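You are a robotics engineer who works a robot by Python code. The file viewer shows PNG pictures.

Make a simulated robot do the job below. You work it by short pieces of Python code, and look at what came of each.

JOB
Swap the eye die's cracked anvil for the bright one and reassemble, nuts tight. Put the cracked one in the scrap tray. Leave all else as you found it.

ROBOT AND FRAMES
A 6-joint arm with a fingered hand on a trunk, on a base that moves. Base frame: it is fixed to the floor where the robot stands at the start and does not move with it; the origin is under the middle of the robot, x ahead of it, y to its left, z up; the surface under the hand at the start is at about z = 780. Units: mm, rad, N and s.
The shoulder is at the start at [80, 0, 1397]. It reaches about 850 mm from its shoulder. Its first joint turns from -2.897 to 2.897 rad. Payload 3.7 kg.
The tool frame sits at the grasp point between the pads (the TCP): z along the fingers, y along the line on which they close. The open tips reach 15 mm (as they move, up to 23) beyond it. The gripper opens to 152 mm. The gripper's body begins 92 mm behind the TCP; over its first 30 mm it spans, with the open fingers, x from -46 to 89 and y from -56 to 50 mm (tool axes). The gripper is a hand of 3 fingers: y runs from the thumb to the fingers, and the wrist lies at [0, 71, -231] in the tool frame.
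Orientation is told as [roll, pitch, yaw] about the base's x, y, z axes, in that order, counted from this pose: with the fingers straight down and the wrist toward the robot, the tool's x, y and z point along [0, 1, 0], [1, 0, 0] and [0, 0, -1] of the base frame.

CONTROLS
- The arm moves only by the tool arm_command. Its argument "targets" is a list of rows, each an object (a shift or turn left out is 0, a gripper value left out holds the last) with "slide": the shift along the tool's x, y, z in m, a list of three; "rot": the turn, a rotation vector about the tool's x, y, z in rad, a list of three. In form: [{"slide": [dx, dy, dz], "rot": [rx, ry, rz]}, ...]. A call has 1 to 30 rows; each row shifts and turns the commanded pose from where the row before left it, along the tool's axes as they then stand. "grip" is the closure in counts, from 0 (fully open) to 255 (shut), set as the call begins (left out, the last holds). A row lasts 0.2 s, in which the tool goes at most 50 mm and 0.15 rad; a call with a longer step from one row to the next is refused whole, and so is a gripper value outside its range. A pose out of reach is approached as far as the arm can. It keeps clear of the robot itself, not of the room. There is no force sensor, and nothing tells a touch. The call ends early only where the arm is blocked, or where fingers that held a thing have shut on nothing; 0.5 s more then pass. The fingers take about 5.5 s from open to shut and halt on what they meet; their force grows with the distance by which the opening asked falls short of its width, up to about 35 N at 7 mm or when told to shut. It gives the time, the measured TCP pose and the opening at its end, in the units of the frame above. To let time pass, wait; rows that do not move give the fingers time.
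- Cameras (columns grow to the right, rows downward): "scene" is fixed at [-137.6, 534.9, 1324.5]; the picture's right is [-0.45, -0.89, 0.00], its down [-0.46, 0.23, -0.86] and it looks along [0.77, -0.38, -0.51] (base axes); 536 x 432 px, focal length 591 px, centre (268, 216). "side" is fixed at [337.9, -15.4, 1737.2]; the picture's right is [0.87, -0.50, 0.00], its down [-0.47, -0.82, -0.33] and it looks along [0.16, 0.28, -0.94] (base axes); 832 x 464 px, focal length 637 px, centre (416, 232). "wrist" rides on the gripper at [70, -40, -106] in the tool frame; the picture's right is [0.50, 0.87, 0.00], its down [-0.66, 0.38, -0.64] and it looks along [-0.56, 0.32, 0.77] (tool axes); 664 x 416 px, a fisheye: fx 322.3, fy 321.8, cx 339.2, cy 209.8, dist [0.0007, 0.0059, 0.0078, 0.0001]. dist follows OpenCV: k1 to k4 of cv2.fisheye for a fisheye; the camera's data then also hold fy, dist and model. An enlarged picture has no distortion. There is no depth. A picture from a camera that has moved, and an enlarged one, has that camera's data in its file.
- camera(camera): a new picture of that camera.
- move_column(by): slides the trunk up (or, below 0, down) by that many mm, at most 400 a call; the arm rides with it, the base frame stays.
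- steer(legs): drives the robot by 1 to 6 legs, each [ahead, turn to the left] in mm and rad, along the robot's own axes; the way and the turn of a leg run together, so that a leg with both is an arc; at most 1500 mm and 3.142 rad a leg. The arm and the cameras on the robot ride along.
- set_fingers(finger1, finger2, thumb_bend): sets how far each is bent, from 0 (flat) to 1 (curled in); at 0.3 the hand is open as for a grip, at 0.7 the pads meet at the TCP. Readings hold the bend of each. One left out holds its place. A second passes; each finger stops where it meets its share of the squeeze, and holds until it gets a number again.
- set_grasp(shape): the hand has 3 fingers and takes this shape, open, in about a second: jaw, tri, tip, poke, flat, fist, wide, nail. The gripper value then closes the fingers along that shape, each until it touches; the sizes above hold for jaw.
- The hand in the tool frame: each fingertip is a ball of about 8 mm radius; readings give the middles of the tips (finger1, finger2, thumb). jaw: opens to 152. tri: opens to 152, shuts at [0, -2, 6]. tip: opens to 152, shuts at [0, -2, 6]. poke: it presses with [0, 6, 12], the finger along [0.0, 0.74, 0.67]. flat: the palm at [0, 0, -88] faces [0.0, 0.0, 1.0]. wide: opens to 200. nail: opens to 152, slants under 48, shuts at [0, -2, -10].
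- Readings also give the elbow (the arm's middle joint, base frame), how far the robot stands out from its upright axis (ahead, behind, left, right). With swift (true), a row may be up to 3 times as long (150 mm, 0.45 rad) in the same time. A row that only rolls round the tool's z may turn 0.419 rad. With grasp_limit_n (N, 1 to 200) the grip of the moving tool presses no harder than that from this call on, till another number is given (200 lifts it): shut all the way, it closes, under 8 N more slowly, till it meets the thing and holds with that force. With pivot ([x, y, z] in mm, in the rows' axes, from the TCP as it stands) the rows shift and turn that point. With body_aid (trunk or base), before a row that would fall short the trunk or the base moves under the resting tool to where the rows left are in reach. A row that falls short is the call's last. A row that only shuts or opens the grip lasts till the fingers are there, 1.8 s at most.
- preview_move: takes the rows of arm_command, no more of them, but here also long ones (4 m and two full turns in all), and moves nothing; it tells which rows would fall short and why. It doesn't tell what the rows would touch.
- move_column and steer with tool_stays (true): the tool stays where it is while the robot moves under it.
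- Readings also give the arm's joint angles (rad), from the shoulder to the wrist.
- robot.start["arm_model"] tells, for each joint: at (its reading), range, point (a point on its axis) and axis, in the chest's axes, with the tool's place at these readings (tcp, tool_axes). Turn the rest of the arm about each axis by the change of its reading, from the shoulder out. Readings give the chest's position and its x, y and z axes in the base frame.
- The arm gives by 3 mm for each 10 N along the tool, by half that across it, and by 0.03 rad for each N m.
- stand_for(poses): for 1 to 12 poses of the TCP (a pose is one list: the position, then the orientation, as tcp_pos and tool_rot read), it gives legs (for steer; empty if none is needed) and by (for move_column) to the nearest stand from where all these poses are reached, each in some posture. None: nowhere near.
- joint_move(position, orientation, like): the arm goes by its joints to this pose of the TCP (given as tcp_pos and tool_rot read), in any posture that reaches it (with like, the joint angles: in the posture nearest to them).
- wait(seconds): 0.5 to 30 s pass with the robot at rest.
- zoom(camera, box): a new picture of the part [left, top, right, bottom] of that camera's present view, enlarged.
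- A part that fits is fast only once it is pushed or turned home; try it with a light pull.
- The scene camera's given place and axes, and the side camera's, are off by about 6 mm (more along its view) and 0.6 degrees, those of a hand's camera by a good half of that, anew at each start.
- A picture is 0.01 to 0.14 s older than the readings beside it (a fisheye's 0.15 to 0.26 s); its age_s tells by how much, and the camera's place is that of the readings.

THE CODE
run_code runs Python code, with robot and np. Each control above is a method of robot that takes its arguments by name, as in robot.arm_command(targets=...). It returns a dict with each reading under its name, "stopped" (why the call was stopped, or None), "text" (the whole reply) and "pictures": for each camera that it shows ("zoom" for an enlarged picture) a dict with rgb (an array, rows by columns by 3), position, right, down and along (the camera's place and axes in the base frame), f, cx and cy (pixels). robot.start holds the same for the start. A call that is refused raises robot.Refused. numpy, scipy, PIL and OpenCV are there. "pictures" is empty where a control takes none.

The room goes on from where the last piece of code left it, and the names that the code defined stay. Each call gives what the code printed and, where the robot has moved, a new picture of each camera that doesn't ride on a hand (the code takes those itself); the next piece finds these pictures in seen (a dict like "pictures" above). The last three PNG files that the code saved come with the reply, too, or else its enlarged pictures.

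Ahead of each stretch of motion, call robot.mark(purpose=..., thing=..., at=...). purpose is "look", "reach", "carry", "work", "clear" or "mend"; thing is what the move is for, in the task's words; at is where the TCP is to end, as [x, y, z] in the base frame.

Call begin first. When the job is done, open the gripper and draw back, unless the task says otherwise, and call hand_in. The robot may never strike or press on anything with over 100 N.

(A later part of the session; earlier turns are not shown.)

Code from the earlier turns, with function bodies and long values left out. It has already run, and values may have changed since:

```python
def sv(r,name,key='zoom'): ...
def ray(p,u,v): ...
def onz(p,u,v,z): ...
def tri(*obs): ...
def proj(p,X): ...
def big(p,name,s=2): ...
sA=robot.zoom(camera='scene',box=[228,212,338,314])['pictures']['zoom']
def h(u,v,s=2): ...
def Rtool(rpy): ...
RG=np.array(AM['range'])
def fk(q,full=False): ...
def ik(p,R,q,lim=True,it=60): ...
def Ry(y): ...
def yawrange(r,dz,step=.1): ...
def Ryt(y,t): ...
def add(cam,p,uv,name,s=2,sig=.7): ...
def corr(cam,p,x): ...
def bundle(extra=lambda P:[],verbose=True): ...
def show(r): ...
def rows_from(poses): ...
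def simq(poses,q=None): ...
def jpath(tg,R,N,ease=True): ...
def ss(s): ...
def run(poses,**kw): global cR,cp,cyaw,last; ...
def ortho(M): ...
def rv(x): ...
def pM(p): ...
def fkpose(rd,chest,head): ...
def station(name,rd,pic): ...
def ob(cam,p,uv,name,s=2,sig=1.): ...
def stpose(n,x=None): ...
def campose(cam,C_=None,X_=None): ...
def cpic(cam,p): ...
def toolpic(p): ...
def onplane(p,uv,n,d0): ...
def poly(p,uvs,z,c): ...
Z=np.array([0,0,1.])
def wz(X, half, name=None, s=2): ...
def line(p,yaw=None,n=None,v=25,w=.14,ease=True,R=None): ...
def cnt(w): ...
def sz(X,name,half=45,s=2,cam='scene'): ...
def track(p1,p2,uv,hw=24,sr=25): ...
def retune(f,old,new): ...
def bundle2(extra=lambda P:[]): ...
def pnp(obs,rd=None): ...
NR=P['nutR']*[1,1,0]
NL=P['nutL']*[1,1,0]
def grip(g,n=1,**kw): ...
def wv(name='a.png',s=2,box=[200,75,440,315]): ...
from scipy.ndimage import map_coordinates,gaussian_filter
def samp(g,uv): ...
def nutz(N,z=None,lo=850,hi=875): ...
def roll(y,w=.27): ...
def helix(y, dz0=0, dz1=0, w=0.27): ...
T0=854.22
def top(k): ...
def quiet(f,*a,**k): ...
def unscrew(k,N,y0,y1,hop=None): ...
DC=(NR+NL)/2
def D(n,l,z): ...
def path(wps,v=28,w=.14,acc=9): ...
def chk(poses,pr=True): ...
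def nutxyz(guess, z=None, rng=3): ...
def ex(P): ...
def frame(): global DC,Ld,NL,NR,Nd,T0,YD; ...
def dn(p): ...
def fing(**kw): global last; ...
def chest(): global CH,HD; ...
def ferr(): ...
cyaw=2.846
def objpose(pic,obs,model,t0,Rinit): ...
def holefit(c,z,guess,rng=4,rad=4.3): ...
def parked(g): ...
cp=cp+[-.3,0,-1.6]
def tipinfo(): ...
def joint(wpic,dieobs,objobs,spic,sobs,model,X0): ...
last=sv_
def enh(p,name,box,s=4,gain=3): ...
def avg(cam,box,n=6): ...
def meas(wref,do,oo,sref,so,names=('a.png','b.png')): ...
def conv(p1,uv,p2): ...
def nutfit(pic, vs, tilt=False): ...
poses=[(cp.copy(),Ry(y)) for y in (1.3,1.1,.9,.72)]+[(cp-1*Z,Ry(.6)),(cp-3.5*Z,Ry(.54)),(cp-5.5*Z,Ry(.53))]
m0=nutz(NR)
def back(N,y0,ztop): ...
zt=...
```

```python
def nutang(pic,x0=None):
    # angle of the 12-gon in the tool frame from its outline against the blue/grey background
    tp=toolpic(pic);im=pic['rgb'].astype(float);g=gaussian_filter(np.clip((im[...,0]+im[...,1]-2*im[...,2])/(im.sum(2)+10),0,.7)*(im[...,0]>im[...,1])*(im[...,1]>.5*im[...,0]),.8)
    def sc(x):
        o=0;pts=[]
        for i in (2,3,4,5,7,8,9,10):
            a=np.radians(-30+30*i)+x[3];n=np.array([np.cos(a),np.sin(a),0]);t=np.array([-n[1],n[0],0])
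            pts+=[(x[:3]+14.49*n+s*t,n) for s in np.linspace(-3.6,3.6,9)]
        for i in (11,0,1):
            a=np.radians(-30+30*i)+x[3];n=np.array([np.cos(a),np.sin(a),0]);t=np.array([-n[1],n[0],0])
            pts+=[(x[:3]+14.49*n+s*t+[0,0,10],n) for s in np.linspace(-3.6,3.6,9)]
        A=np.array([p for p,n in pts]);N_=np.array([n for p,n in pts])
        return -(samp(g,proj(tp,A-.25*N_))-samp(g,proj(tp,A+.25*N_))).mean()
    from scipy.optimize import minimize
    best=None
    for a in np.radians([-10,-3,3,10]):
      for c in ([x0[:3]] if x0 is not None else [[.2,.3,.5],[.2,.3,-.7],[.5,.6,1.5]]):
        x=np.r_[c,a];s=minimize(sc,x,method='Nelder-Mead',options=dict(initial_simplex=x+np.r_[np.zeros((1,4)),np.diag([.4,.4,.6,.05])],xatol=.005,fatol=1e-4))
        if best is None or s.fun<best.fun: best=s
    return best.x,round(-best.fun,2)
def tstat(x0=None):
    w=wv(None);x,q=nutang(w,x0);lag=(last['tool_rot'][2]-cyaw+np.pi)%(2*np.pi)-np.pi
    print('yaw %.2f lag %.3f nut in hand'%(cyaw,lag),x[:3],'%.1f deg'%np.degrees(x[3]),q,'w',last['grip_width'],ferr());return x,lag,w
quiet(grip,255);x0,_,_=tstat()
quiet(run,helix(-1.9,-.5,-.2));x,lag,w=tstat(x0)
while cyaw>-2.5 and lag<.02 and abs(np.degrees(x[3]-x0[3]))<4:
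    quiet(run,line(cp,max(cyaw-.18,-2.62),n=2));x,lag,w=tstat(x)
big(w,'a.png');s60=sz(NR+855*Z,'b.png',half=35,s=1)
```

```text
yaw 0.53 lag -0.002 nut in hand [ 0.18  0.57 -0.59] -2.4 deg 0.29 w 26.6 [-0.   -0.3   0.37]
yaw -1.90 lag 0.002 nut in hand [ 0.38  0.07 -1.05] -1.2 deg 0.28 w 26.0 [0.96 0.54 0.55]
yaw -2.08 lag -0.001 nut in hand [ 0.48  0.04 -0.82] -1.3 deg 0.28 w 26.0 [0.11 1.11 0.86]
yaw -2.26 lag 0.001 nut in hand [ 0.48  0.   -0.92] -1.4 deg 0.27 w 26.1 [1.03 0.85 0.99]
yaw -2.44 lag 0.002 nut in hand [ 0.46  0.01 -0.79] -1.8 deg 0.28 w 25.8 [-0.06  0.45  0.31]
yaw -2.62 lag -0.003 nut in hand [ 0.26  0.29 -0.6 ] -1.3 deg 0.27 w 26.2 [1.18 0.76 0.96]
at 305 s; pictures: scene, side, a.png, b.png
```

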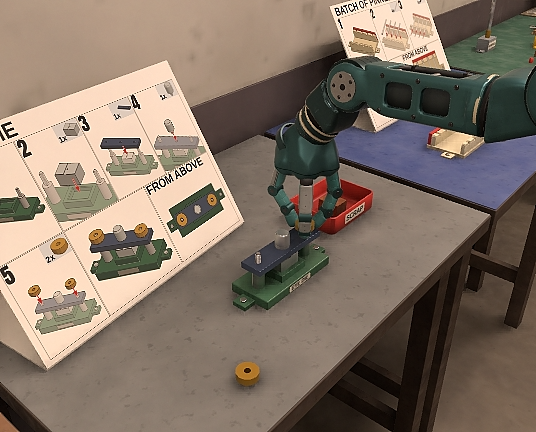

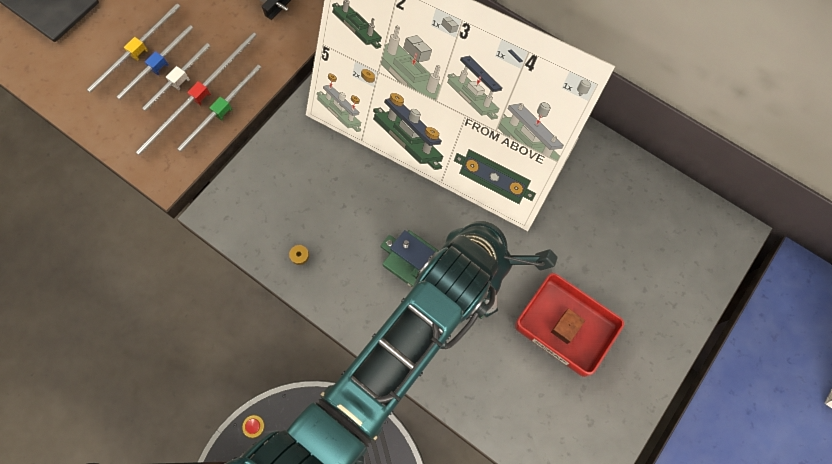

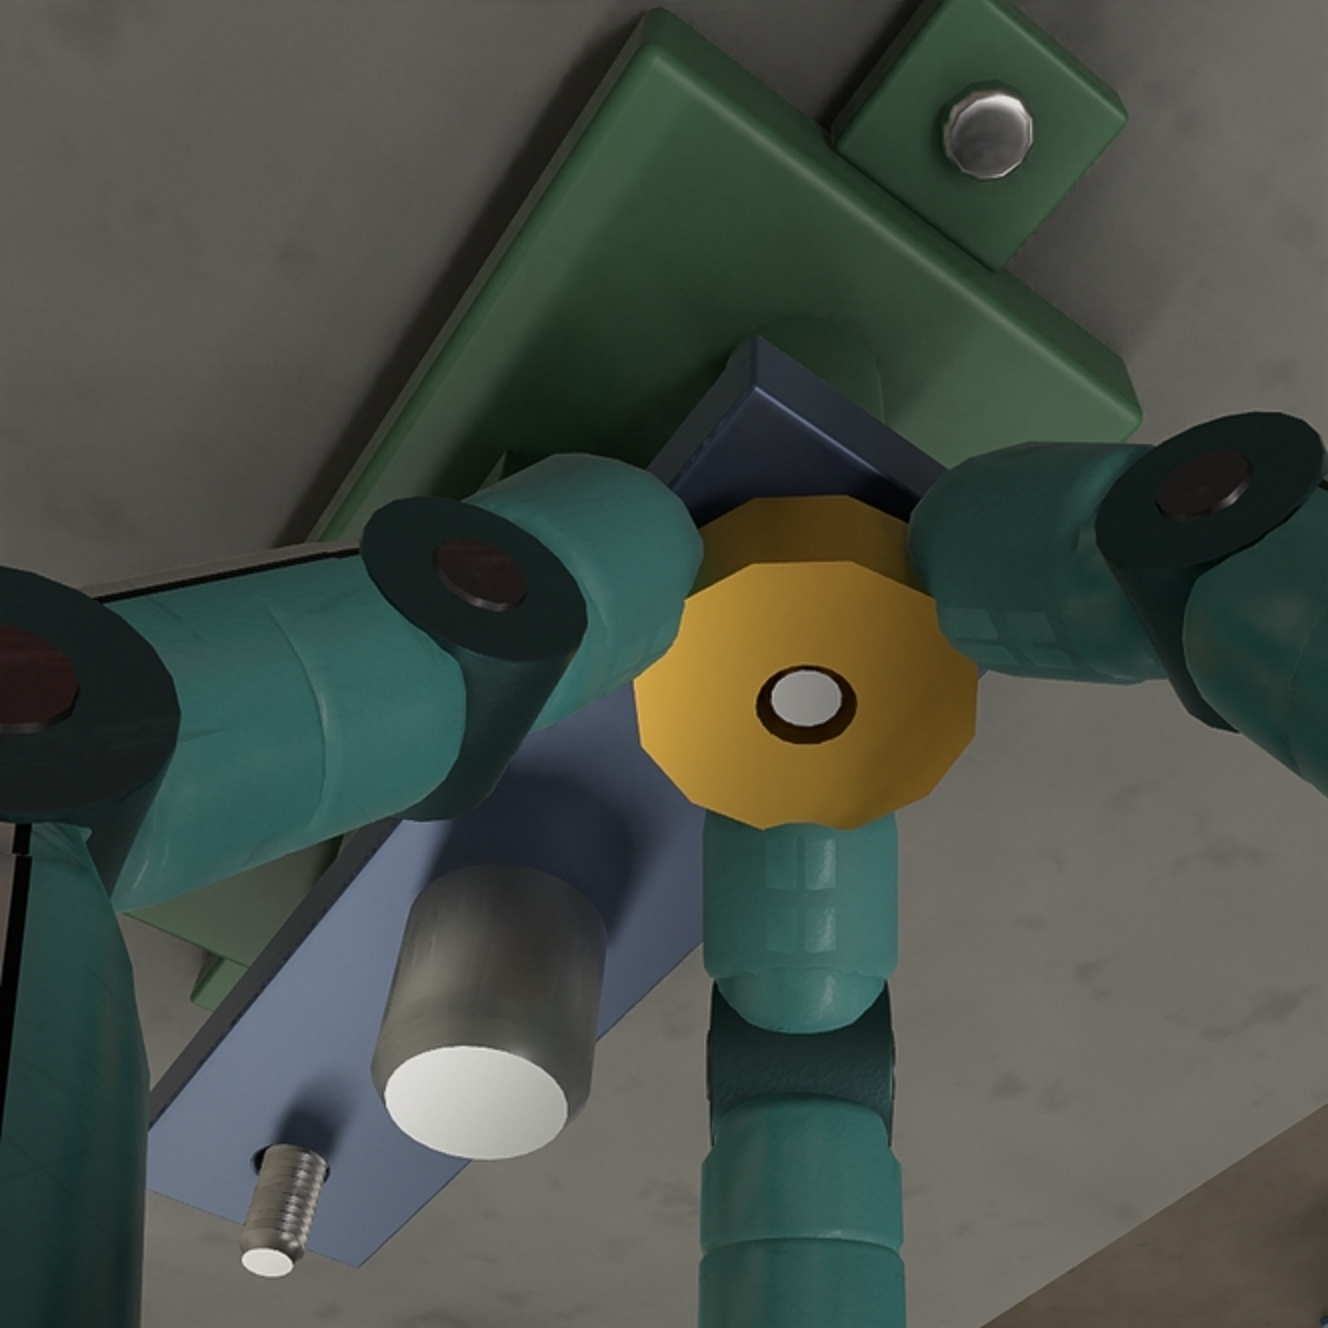

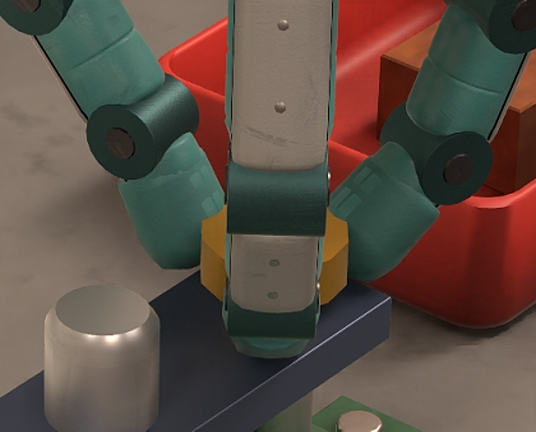

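```python
import inspect
x,lag,w=tstat();big(w,'a.png',2)
robot.mark(purpose='work',thing='right nut (tighten)',at=[float(v) for v in cp])
y0=-2.62+6*0.5236
m=back(NR,y0,853.0)
print(cp,cyaw)
x,lag,w=tstat();big(w,'b.png',2)
```

```text
yaw -2.62 lag -0.003 nut in hand [ 0.29  0.28 -0.63] -1.1 deg 0.26 w 26.2 [1.18 0.76 0.96]
open at start (853.3, 30.0) [1.01 0.4  1.82]
[520.53 146.16 853.2 ] 0.5215999999999994
yaw 0.52 lag 0.002 nut in hand [ 0.55 -0.14  0.14] -4.0 deg 0.31 w 38.8 [1.01 0.4  1.82]
at 310 s; pictures: scene, side, a.png, b.png
```

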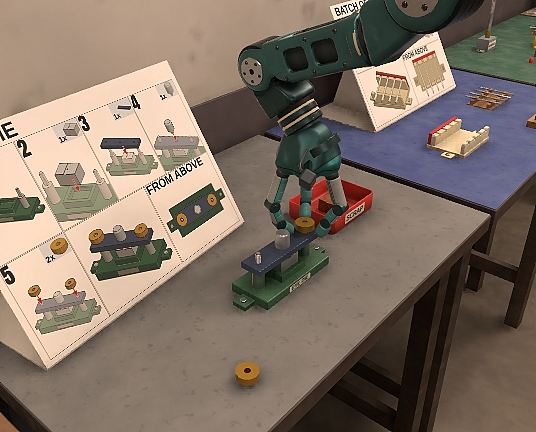

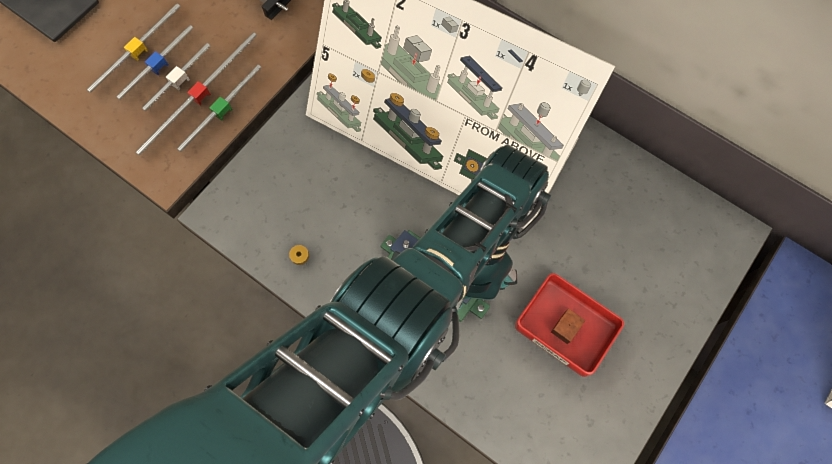

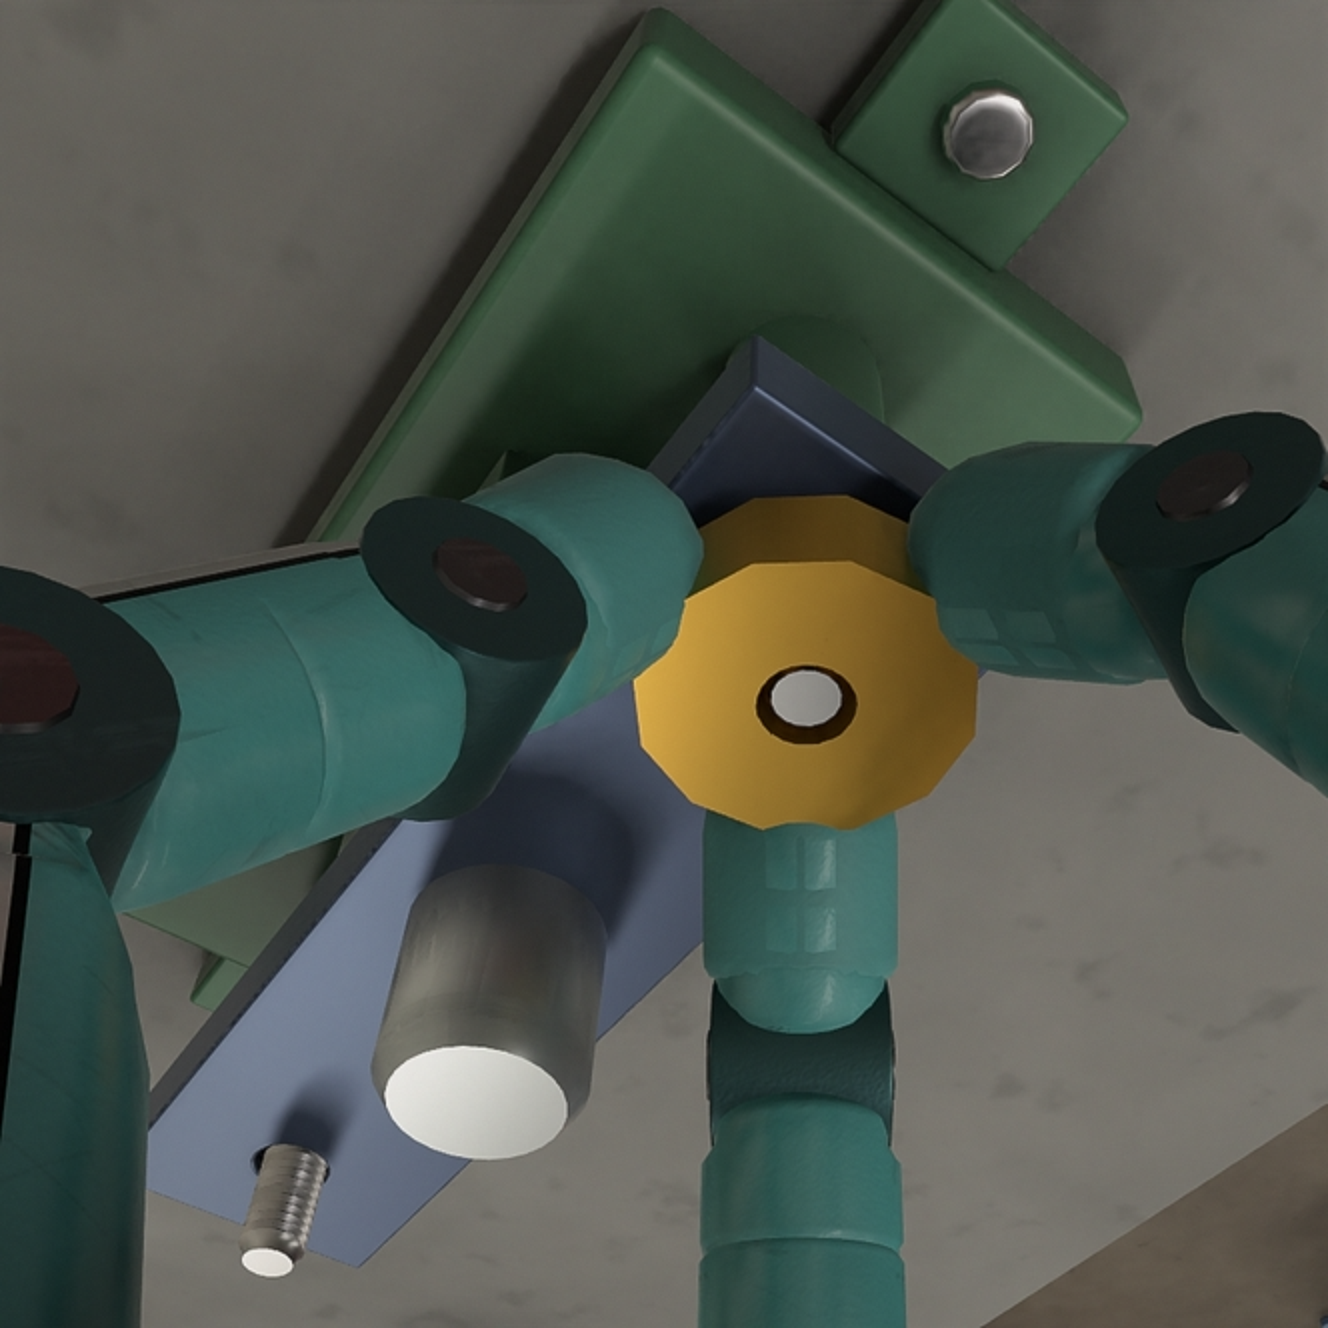

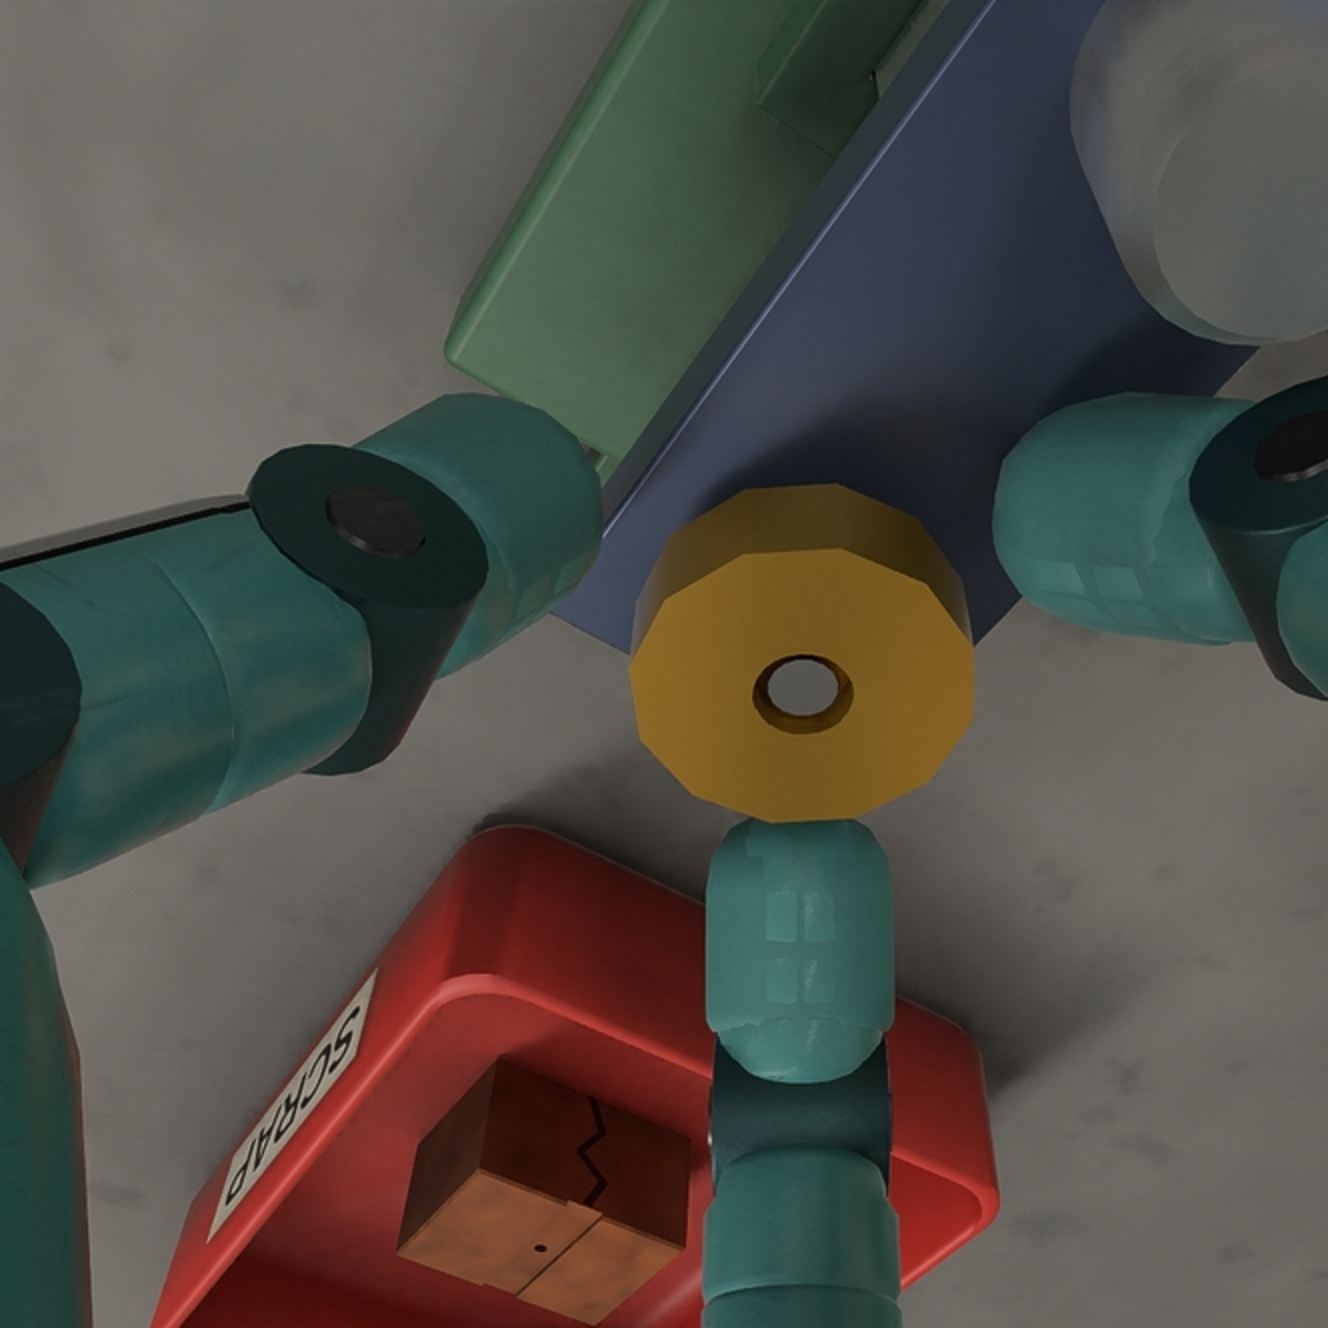

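```python
quiet(grip,255)
x0,lag,w=tstat()
for k in range(5):
    quiet(run,line(cp,cyaw-.52,n=4))
    x,lag,w=tstat(x0)
    if abs(lag)>.018 or abs(np.degrees(x[3]-x0[3]))>4: break
big(w,'a.png',2);print(nutz(NR))
```

```text
yaw 0.52 lag -0.001 nut in hand [-0.11  0.93 -0.35] -2.5 deg 0.27 w 24.7 [-0.61  0.19  0.43]
yaw 0.00 lag 0.002 nut in hand [ 0.13  0.82 -0.19] -3.0 deg 0.25 w 24.7 [-0.52  0.57  0.56]
yaw -0.52 lag 0.014 nut in hand [ 0.44  0.55 -0.78] -6.0 deg 0.15 w 24.9 [-0.22  0.84  0.71]
yaw -1.04 lag 0.020 nut in hand [ 1.39  1.27 -1.2 ] -12.6 deg 0.22 w 24.6 [-0.58  1.58  0.44]
(853.05, 22.6)
at 315 s; pictures: scene, side, a.png
```

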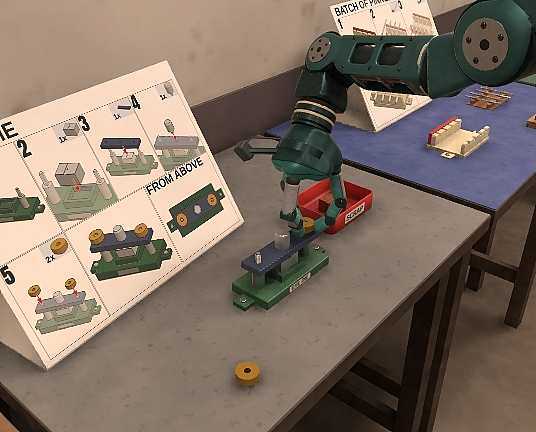

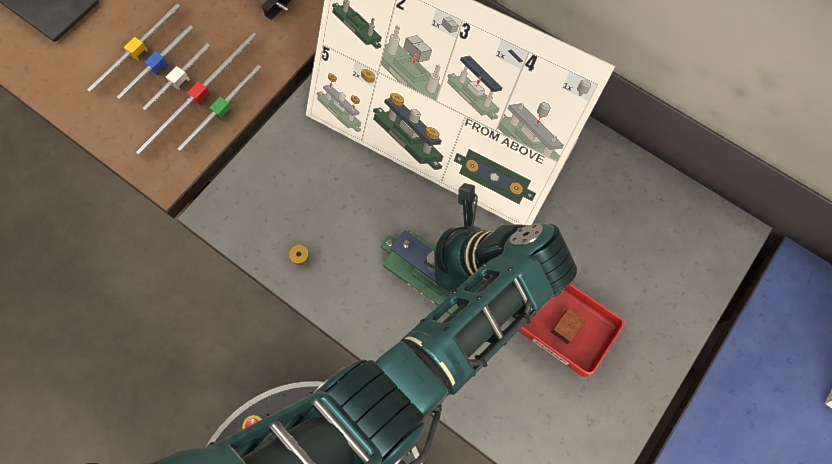

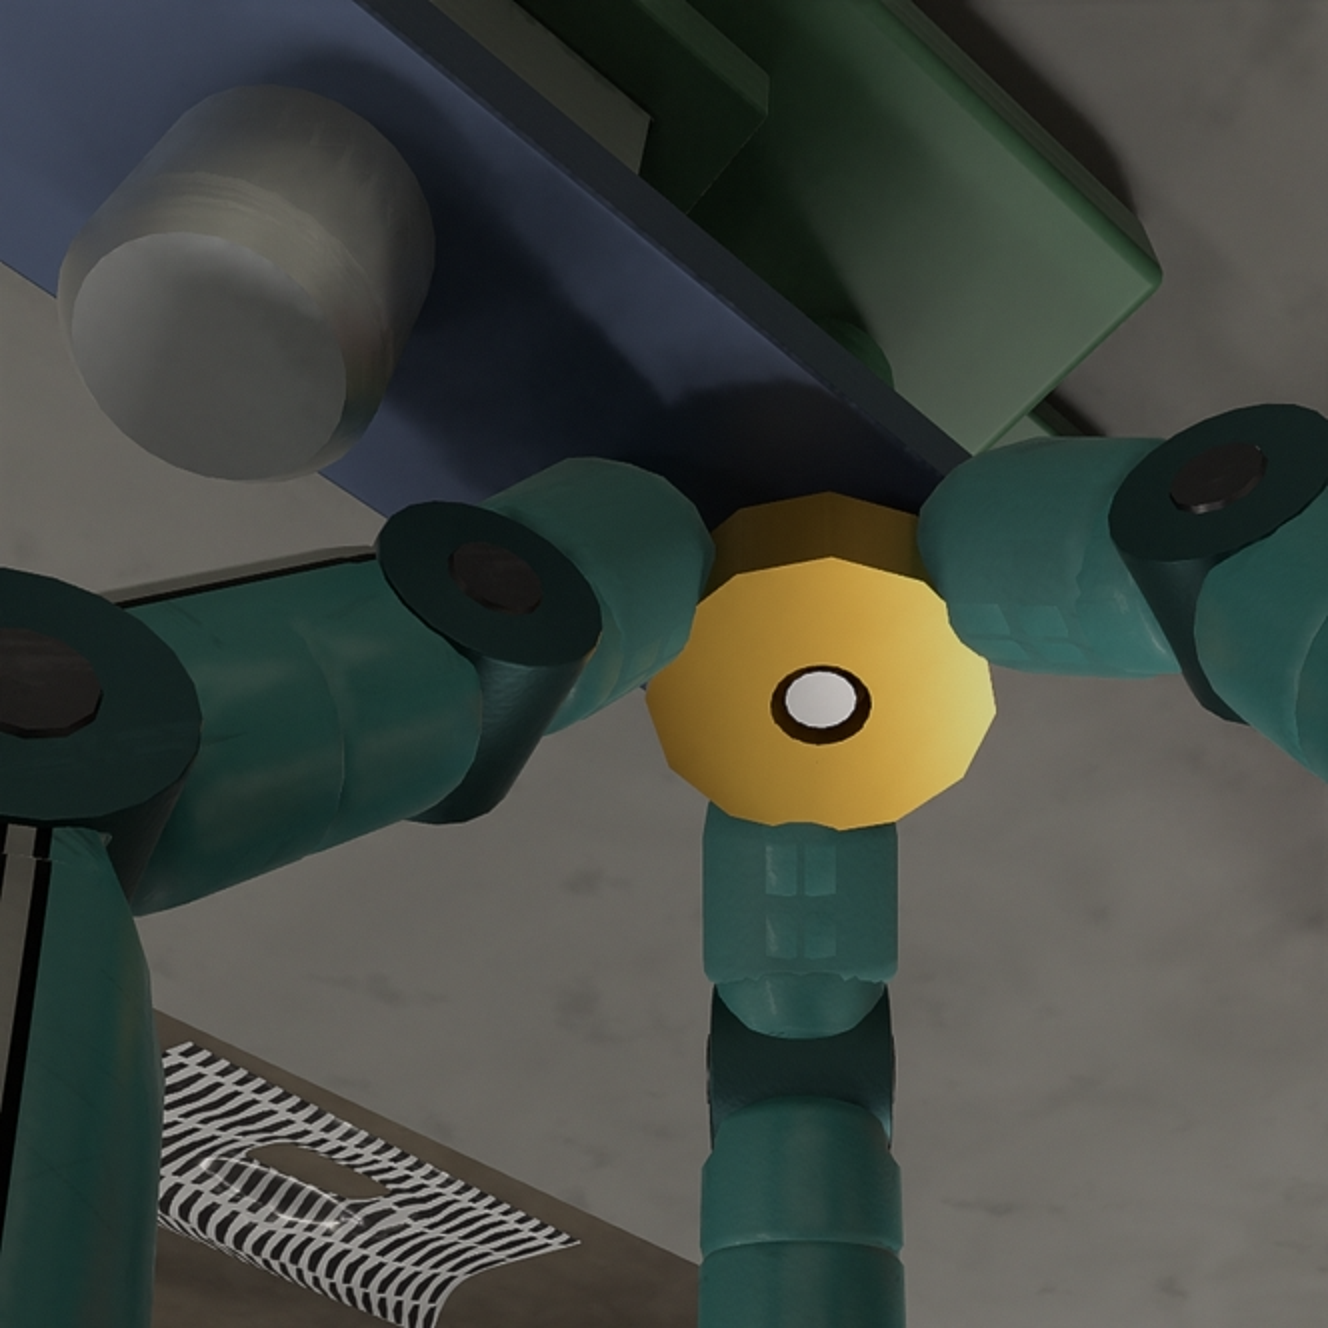

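```python
xa=x
quiet(run,line(cp,cyaw-.2,n=3))
x,lag,w=tstat()
big(w,'a.png',2);print(nutz(NR))
```

```text
yaw -1.24 lag 0.021 nut in hand [-0.56  2.66 -0.68] 6.6 deg 0.26 w 24.5 [0.85 2.53 1.39]
(852.95, 35.0)
at 316 s; pictures: scene, side, a.png
```

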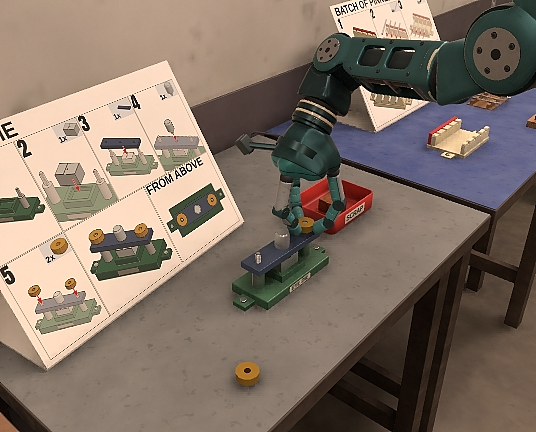

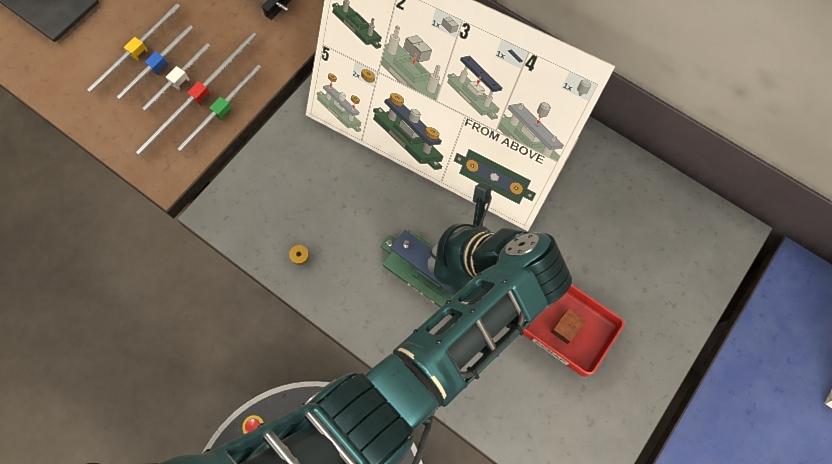

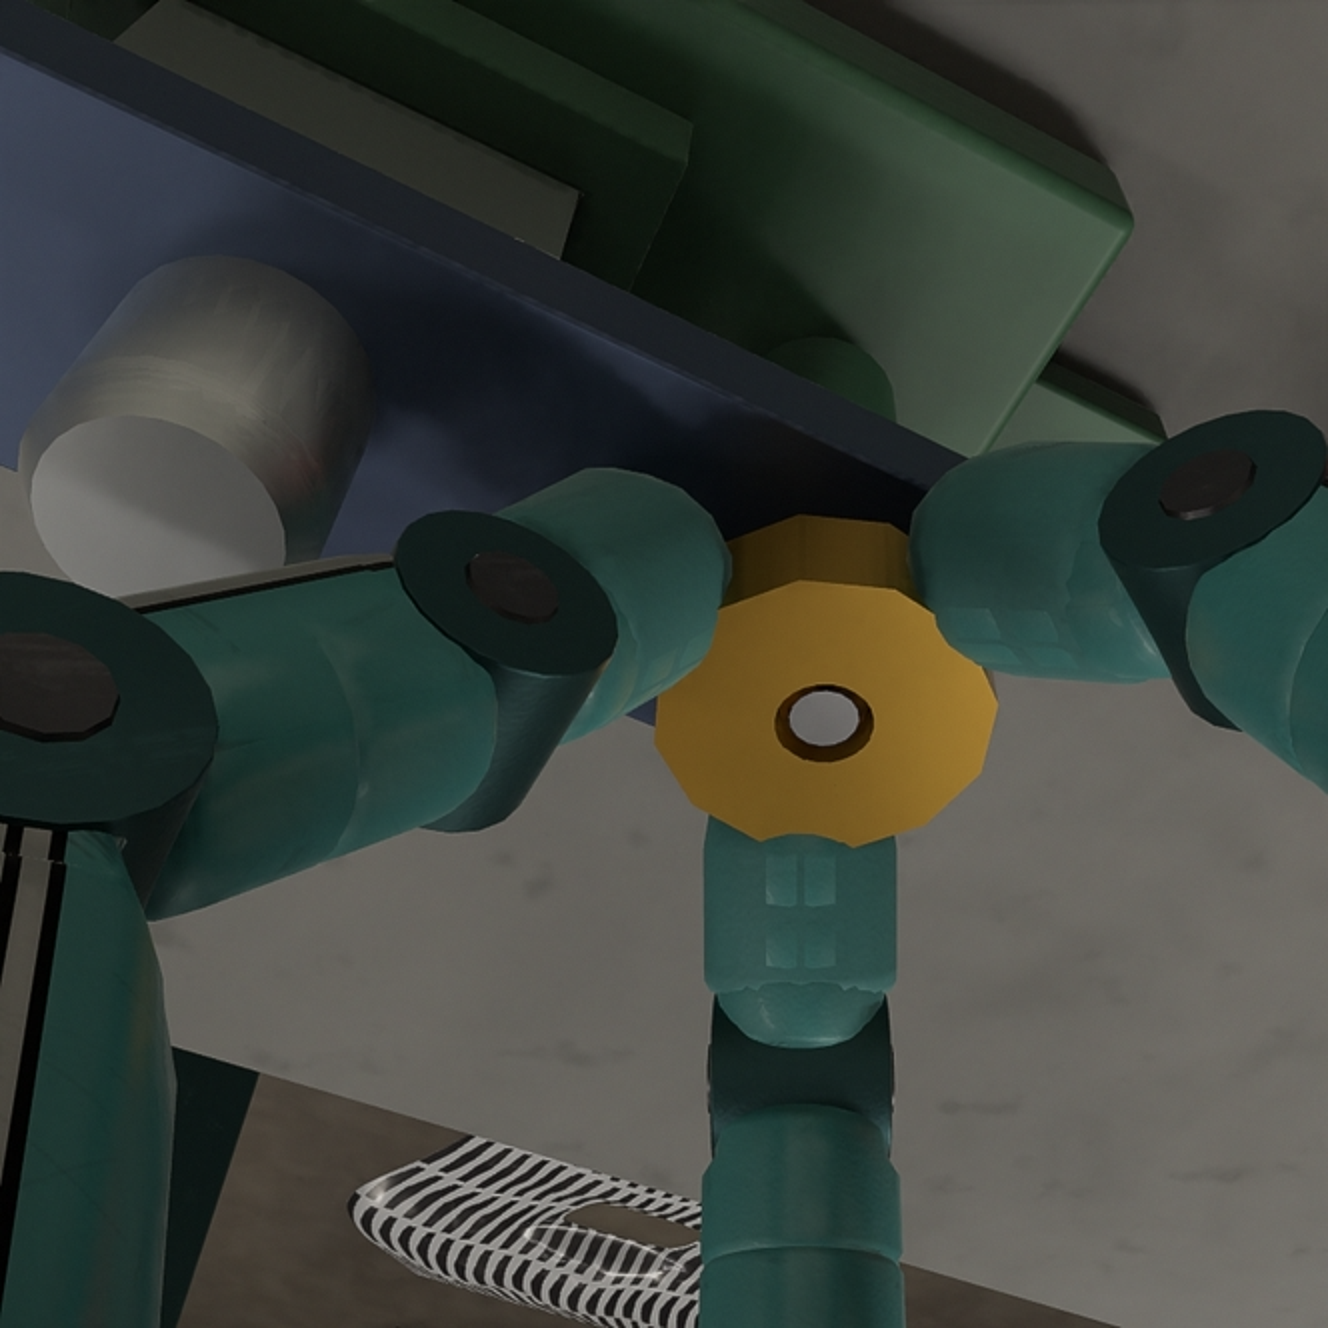

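```python
print(RG)
NT=np.array([334.2,328.9,0.])
z=sz(NT+790*Z,'a.png')
print(nutz(NT,z,785,805))
try: print(holefit(cpic('scene',z),z,NT+794.4*Z))
except Exception as e: print(e)
ps=path([(np.r_[cp[:2],878],-1.2),(np.array([490,185,895.]),-.2),(np.array([385,300,885.]),1.5),(NT+830*Z,2.2),(NT+818*Z,2.2)])
chk(ps)
```

```text
[[-2.86  2.86]
 [-1.15  2.16]
 [ 0.    0.  ]
 [ 0.03  2.57]
 [-2.86  2.86]
 [-2.01  0.96]
 [-3.    3.  ]]
(794.4, 35.0)
(array([334.4, 329.3, 794.4]), 61.4)
[ -0.53 -53.74 858.34  -1.24] [ 1.15 -1.54  1.4   0.  ]
[ -0.53 -53.74 872.12  -1.22] [ 1.22 -1.6   1.42  0.  ]
[ -1.35 -50.5  883.55  -1.1 ] [ 1.24 -1.69  1.37  0.  ]
[ -2.83 -44.65 887.16  -0.97] [ 1.22 -1.76  1.28  0.01]
[ -4.44 -38.42 889.67  -0.83] [ 1.2  -1.83  1.18  0.01]
[ -6.13 -31.92 891.6   -0.69] [ 1.17 -1.89  1.09  0.01]
[ -7.93 -25.16 893.1   -0.55] [ 1.15 -1.95  0.99  0.01]
[ -9.84 -18.09 894.2   -0.42] [ 1.13 -2.    0.89  0.01]
[-11.92 -10.61 894.87  -0.28] [ 1.1  -2.04  0.78  0.01]
[-14.29  -2.38 894.99  -0.14] [ 1.08 -2.07  0.68  0.01]
[-16.96   7.15 894.88  -0.  ] [ 1.06 -2.1   0.57  0.01]
[-19.93  17.84 894.64   0.13] [ 1.05 -2.13  0.47  0.01]
[-23.18  29.47 894.28   0.27] [ 1.03 -2.14  0.36  0.  ]
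[-26.71  41.83 893.8    0.41] [ 1.02 -2.15  0.26  0.  ]
[-30.5   54.7  893.2    0.55] [ 1.01 -2.16  0.16  0.  ]
[-34.56  67.89 892.46   0.68] [ 1.   -2.16  0.06  0.  ]
[-38.88  81.19 891.59   0.82] [ 0.99 -2.15 -0.04  0.  ]
[-43.47  94.41 890.57   0.96] [ 0.98 -2.14 -0.14  0.  ]
[-48.33 107.31 889.41   1.1 ] [ 0.98 -2.13 -0.24  0.  ]
[-53.47 119.67 888.08   1.23] [ 0.97 -2.11 -0.33  0.  ]
[-58.91 131.23 886.58   1.37] [ 0.98 -2.09 -0.43  0.  ]
[-64.65 141.69 884.88   1.51] [ 0.99 -2.06 -0.53  0.  ]
[-70.97 151.28 880.31   1.65] [ 0.99 -2.02 -0.62  0.01]
[-77.74 160.54 872.62   1.78] [ 0.97 -1.96 -0.7   0.  ]
[-84.76 169.63 862.78   1.92] [ 0.95 -1.89 -0.77  0.  ]
[-91.96 178.59 850.69   2.06] [ 0.91 -1.81 -0.83  0.  ]
[-97.75 185.57 838.08   2.17] [ 0.85 -1.72 -0.87  0.01]
[-99.56 187.72 827.42   2.2 ] [ 0.77 -1.66 -0.86  0.  ]
[-99.56 187.72 820.55   2.2 ] [ 0.71 -1.62 -0.84  0.01]
[-99.56 187.72 818.     2.2 ] [ 0.68 -1.61 -0.83  0.  ]
30 rows LIMIT q4min 0.68 q6min -2.16 |q7| 1.42
at 316 s; pictures: a.png
```

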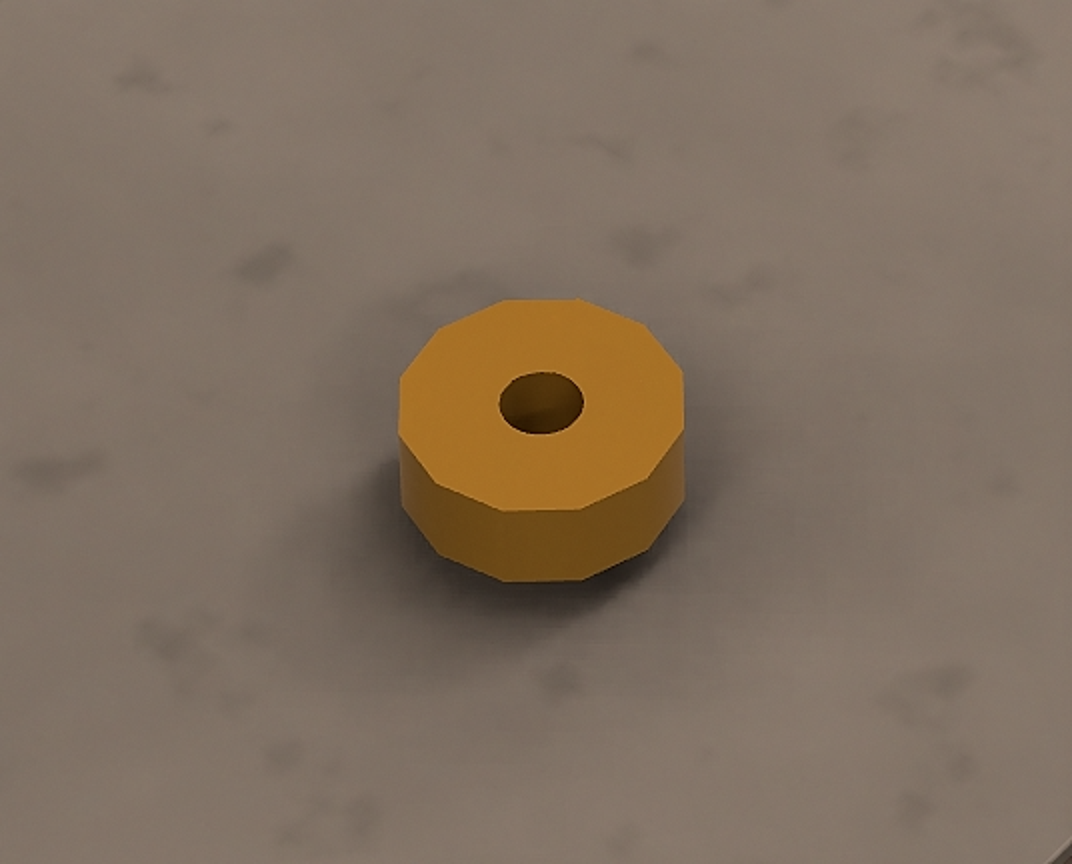

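```python
S=np.array([170,-7,0.])
for r in (380,390,400,410,420,440,460):
    print(r,[ (z,round(simq([(S+r*np.array([np.cos(.5),np.sin(.5),0])+z*Z,Ry(.5))],np.array([-.7,0,0,1.,0,-2,0]))[0,5],3)) for z in (850,865,880,895,920,950)])
print(np.linalg.norm(NR-S),np.linalg.norm(NL-S))
cs=cpic('side',seen['side'])
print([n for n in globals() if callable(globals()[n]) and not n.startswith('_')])
```

```text
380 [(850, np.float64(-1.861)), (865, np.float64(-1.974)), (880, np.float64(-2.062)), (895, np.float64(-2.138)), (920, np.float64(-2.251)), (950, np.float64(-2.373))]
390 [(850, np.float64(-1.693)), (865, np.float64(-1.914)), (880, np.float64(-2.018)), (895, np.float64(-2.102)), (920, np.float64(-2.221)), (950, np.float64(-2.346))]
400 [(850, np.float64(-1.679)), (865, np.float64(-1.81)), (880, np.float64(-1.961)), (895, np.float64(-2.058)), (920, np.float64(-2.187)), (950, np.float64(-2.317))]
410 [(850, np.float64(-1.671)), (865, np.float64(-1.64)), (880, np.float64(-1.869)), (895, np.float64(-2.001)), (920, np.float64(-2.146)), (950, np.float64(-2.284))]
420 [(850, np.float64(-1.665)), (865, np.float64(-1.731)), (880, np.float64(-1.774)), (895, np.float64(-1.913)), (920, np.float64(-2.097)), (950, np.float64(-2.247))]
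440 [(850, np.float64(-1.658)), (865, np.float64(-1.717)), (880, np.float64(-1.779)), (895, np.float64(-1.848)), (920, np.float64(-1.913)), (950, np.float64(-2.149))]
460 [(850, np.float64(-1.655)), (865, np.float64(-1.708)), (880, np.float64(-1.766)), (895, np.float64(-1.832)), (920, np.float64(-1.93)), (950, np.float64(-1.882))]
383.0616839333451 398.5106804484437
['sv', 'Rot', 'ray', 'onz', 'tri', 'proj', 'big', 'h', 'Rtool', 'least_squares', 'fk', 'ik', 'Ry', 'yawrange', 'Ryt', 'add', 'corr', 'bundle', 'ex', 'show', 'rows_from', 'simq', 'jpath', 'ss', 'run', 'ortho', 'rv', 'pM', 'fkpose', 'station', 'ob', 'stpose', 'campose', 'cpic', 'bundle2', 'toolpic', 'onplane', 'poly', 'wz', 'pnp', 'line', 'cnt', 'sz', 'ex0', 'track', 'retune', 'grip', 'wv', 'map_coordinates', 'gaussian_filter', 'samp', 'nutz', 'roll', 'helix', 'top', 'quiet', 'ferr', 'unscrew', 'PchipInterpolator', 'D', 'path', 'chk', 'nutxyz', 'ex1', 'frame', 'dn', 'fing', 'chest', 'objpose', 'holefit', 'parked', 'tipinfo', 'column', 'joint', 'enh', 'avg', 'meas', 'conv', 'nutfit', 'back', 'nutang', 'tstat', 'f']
at 316 s; pictures: none, as the robot has not moved
```

```python
def PR(r,a,z): return S+r*np.array([np.cos(a),np.sin(a),0])+z*Z
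NT=np.array([334.3,329.1,0.])
ps=path([(np.r_[cp[:2],876],-1.22),(PR(398,.48,888),-.4),(PR(409,.68,888),.6),(PR(400,.9,878),1.3),(NT+835*Z,2.15),(NT+816*Z,2.2)])
chk(ps)
```

```text
[ -0.53 -53.74 858.26  -1.24] [ 1.15 -1.54  1.4   0.  ]
[ -0.53 -53.74 871.82  -1.23] [ 1.22 -1.59  1.43  0.  ]
[  1.08 -51.04 880.88  -1.11] [ 1.22 -1.67  1.37  0.  ]
[  3.39 -47.05 883.49  -0.98] [ 1.17 -1.74  1.27  0.  ]
[  5.77 -42.8  885.27  -0.84] [ 1.12 -1.8   1.16  0.  ]
[  8.2  -38.3  886.58  -0.71] [ 1.06 -1.85  1.06  0.  ]
[ 10.67 -33.45 887.5   -0.57] [ 1.   -1.89  0.95  0.  ]
[ 13.22 -28.04 887.98  -0.43] [ 0.94 -1.92  0.83  0.  ]
[ 15.52 -21.29 888.    -0.3 ] [ 0.87 -1.94  0.72  0.  ]
[ 16.84 -12.56 888.    -0.16] [ 0.81 -1.96  0.61  0.01]
[ 17.28  -2.26 888.    -0.02] [ 0.76 -1.97  0.51  0.01]
[ 16.95   9.23 888.     0.11] [ 0.71 -1.97  0.41  0.01]
[ 15.94  21.54 888.     0.25] [ 0.67 -1.97  0.31  0.  ]
[ 14.33  34.35 888.     0.38] [ 0.63 -1.97  0.21  0.  ]
[ 12.16  47.29 888.     0.52] [ 0.6  -1.96  0.12  0.  ]
[  9.29  60.28 887.92   0.66] [ 0.58 -1.96  0.03  0.  ]
[  4.07  75.71 887.06   0.79] [ 0.58 -1.95 -0.06  0.  ]
[ -3.64  92.98 885.33   0.93] [ 0.59 -1.95 -0.14  0.01]
[-13.17 110.11 882.9    1.07] [ 0.61 -1.95 -0.21  0.01]
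[-23.53 125.09 880.08   1.2 ] [ 0.64 -1.94 -0.29  0.01]
[-33.88 136.65 877.08   1.34] [ 0.69 -1.94 -0.38  0.01]
[-44.89 146.56 873.02   1.48] [ 0.74 -1.93 -0.47  0.01]
[-56.37 155.97 868.01   1.61] [ 0.78 -1.91 -0.56  0.01]
[-68.01 165.01 862.22   1.75] [ 0.81 -1.88 -0.64  0.01]
[-79.61 173.68 855.54   1.88] [ 0.83 -1.84 -0.72  0.01]
[-90.84 181.83 847.49   2.02] [ 0.84 -1.79 -0.79  0.  ]
[-99.2  187.74 836.58   2.14] [ 0.82 -1.72 -0.84  0.  ]
[-99.39 187.87 825.48   2.19] [ 0.74 -1.65 -0.84  0.  ]
[-99.39 187.87 818.62   2.2 ] [ 0.68 -1.61 -0.83  0.01]
[-99.39 187.87 816.     2.2 ] [ 0.65 -1.59 -0.82  0.  ]
30 rows ok q4min 0.58 q6min -1.97 |q7| 1.43
at 316 s; pictures: none, as the robot has not moved
```

```python
robot.mark(purpose='clear',thing='right nut',at=[float(cp[0]),float(cp[1]),876.])
grip(cnt(42))
robot.mark(purpose='reach',thing='left nut',at=[334.3,329.1,794.])
ps=path([(np.r_[cp[:2],876],-1.22),(PR(398,.48,888),-.4),(PR(409,.68,888),.6),(PR(400,.9,878),1.3),(NT+832*Z,2.15),(NT+809*Z,2.2)],w=.145)
assert chk(ps,False) and len(ps)<=30
run(ps)
w=wv('a.png');print(nutang(w,np.array([0,0,15.])),nutz(NR))
sz(DC+840*Z,'b.png',half=55)
```

```text
t 316.9   cmd [520.53 146.16 853.2 ] -1.238 err [0.87 0.24 1.9 ] [ 5. -0. -2.] w 44.4 q [-0.468, 0.288, 0.0, 1.131, 0.7, -1.522, 1.386] tr 3.0
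29 rows ok q4min 0.53 q6min -1.96 |q7| 1.43
t 323.0   cmd [334.3 329.1 809. ] 2.2 err [1.3 0.8 1.5] [ 2. -4.  2.] w 42.6 q [-1.513, 0.515, 0.0, 0.557, -0.546, -1.538, -0.782] tr 3.0
(array([ 0.85,  0.34, 15.12,  0.01]), np.float64(0.26)) (853.0, 35.0)
at 323 s; pictures: scene, side, a.png, b.png
```

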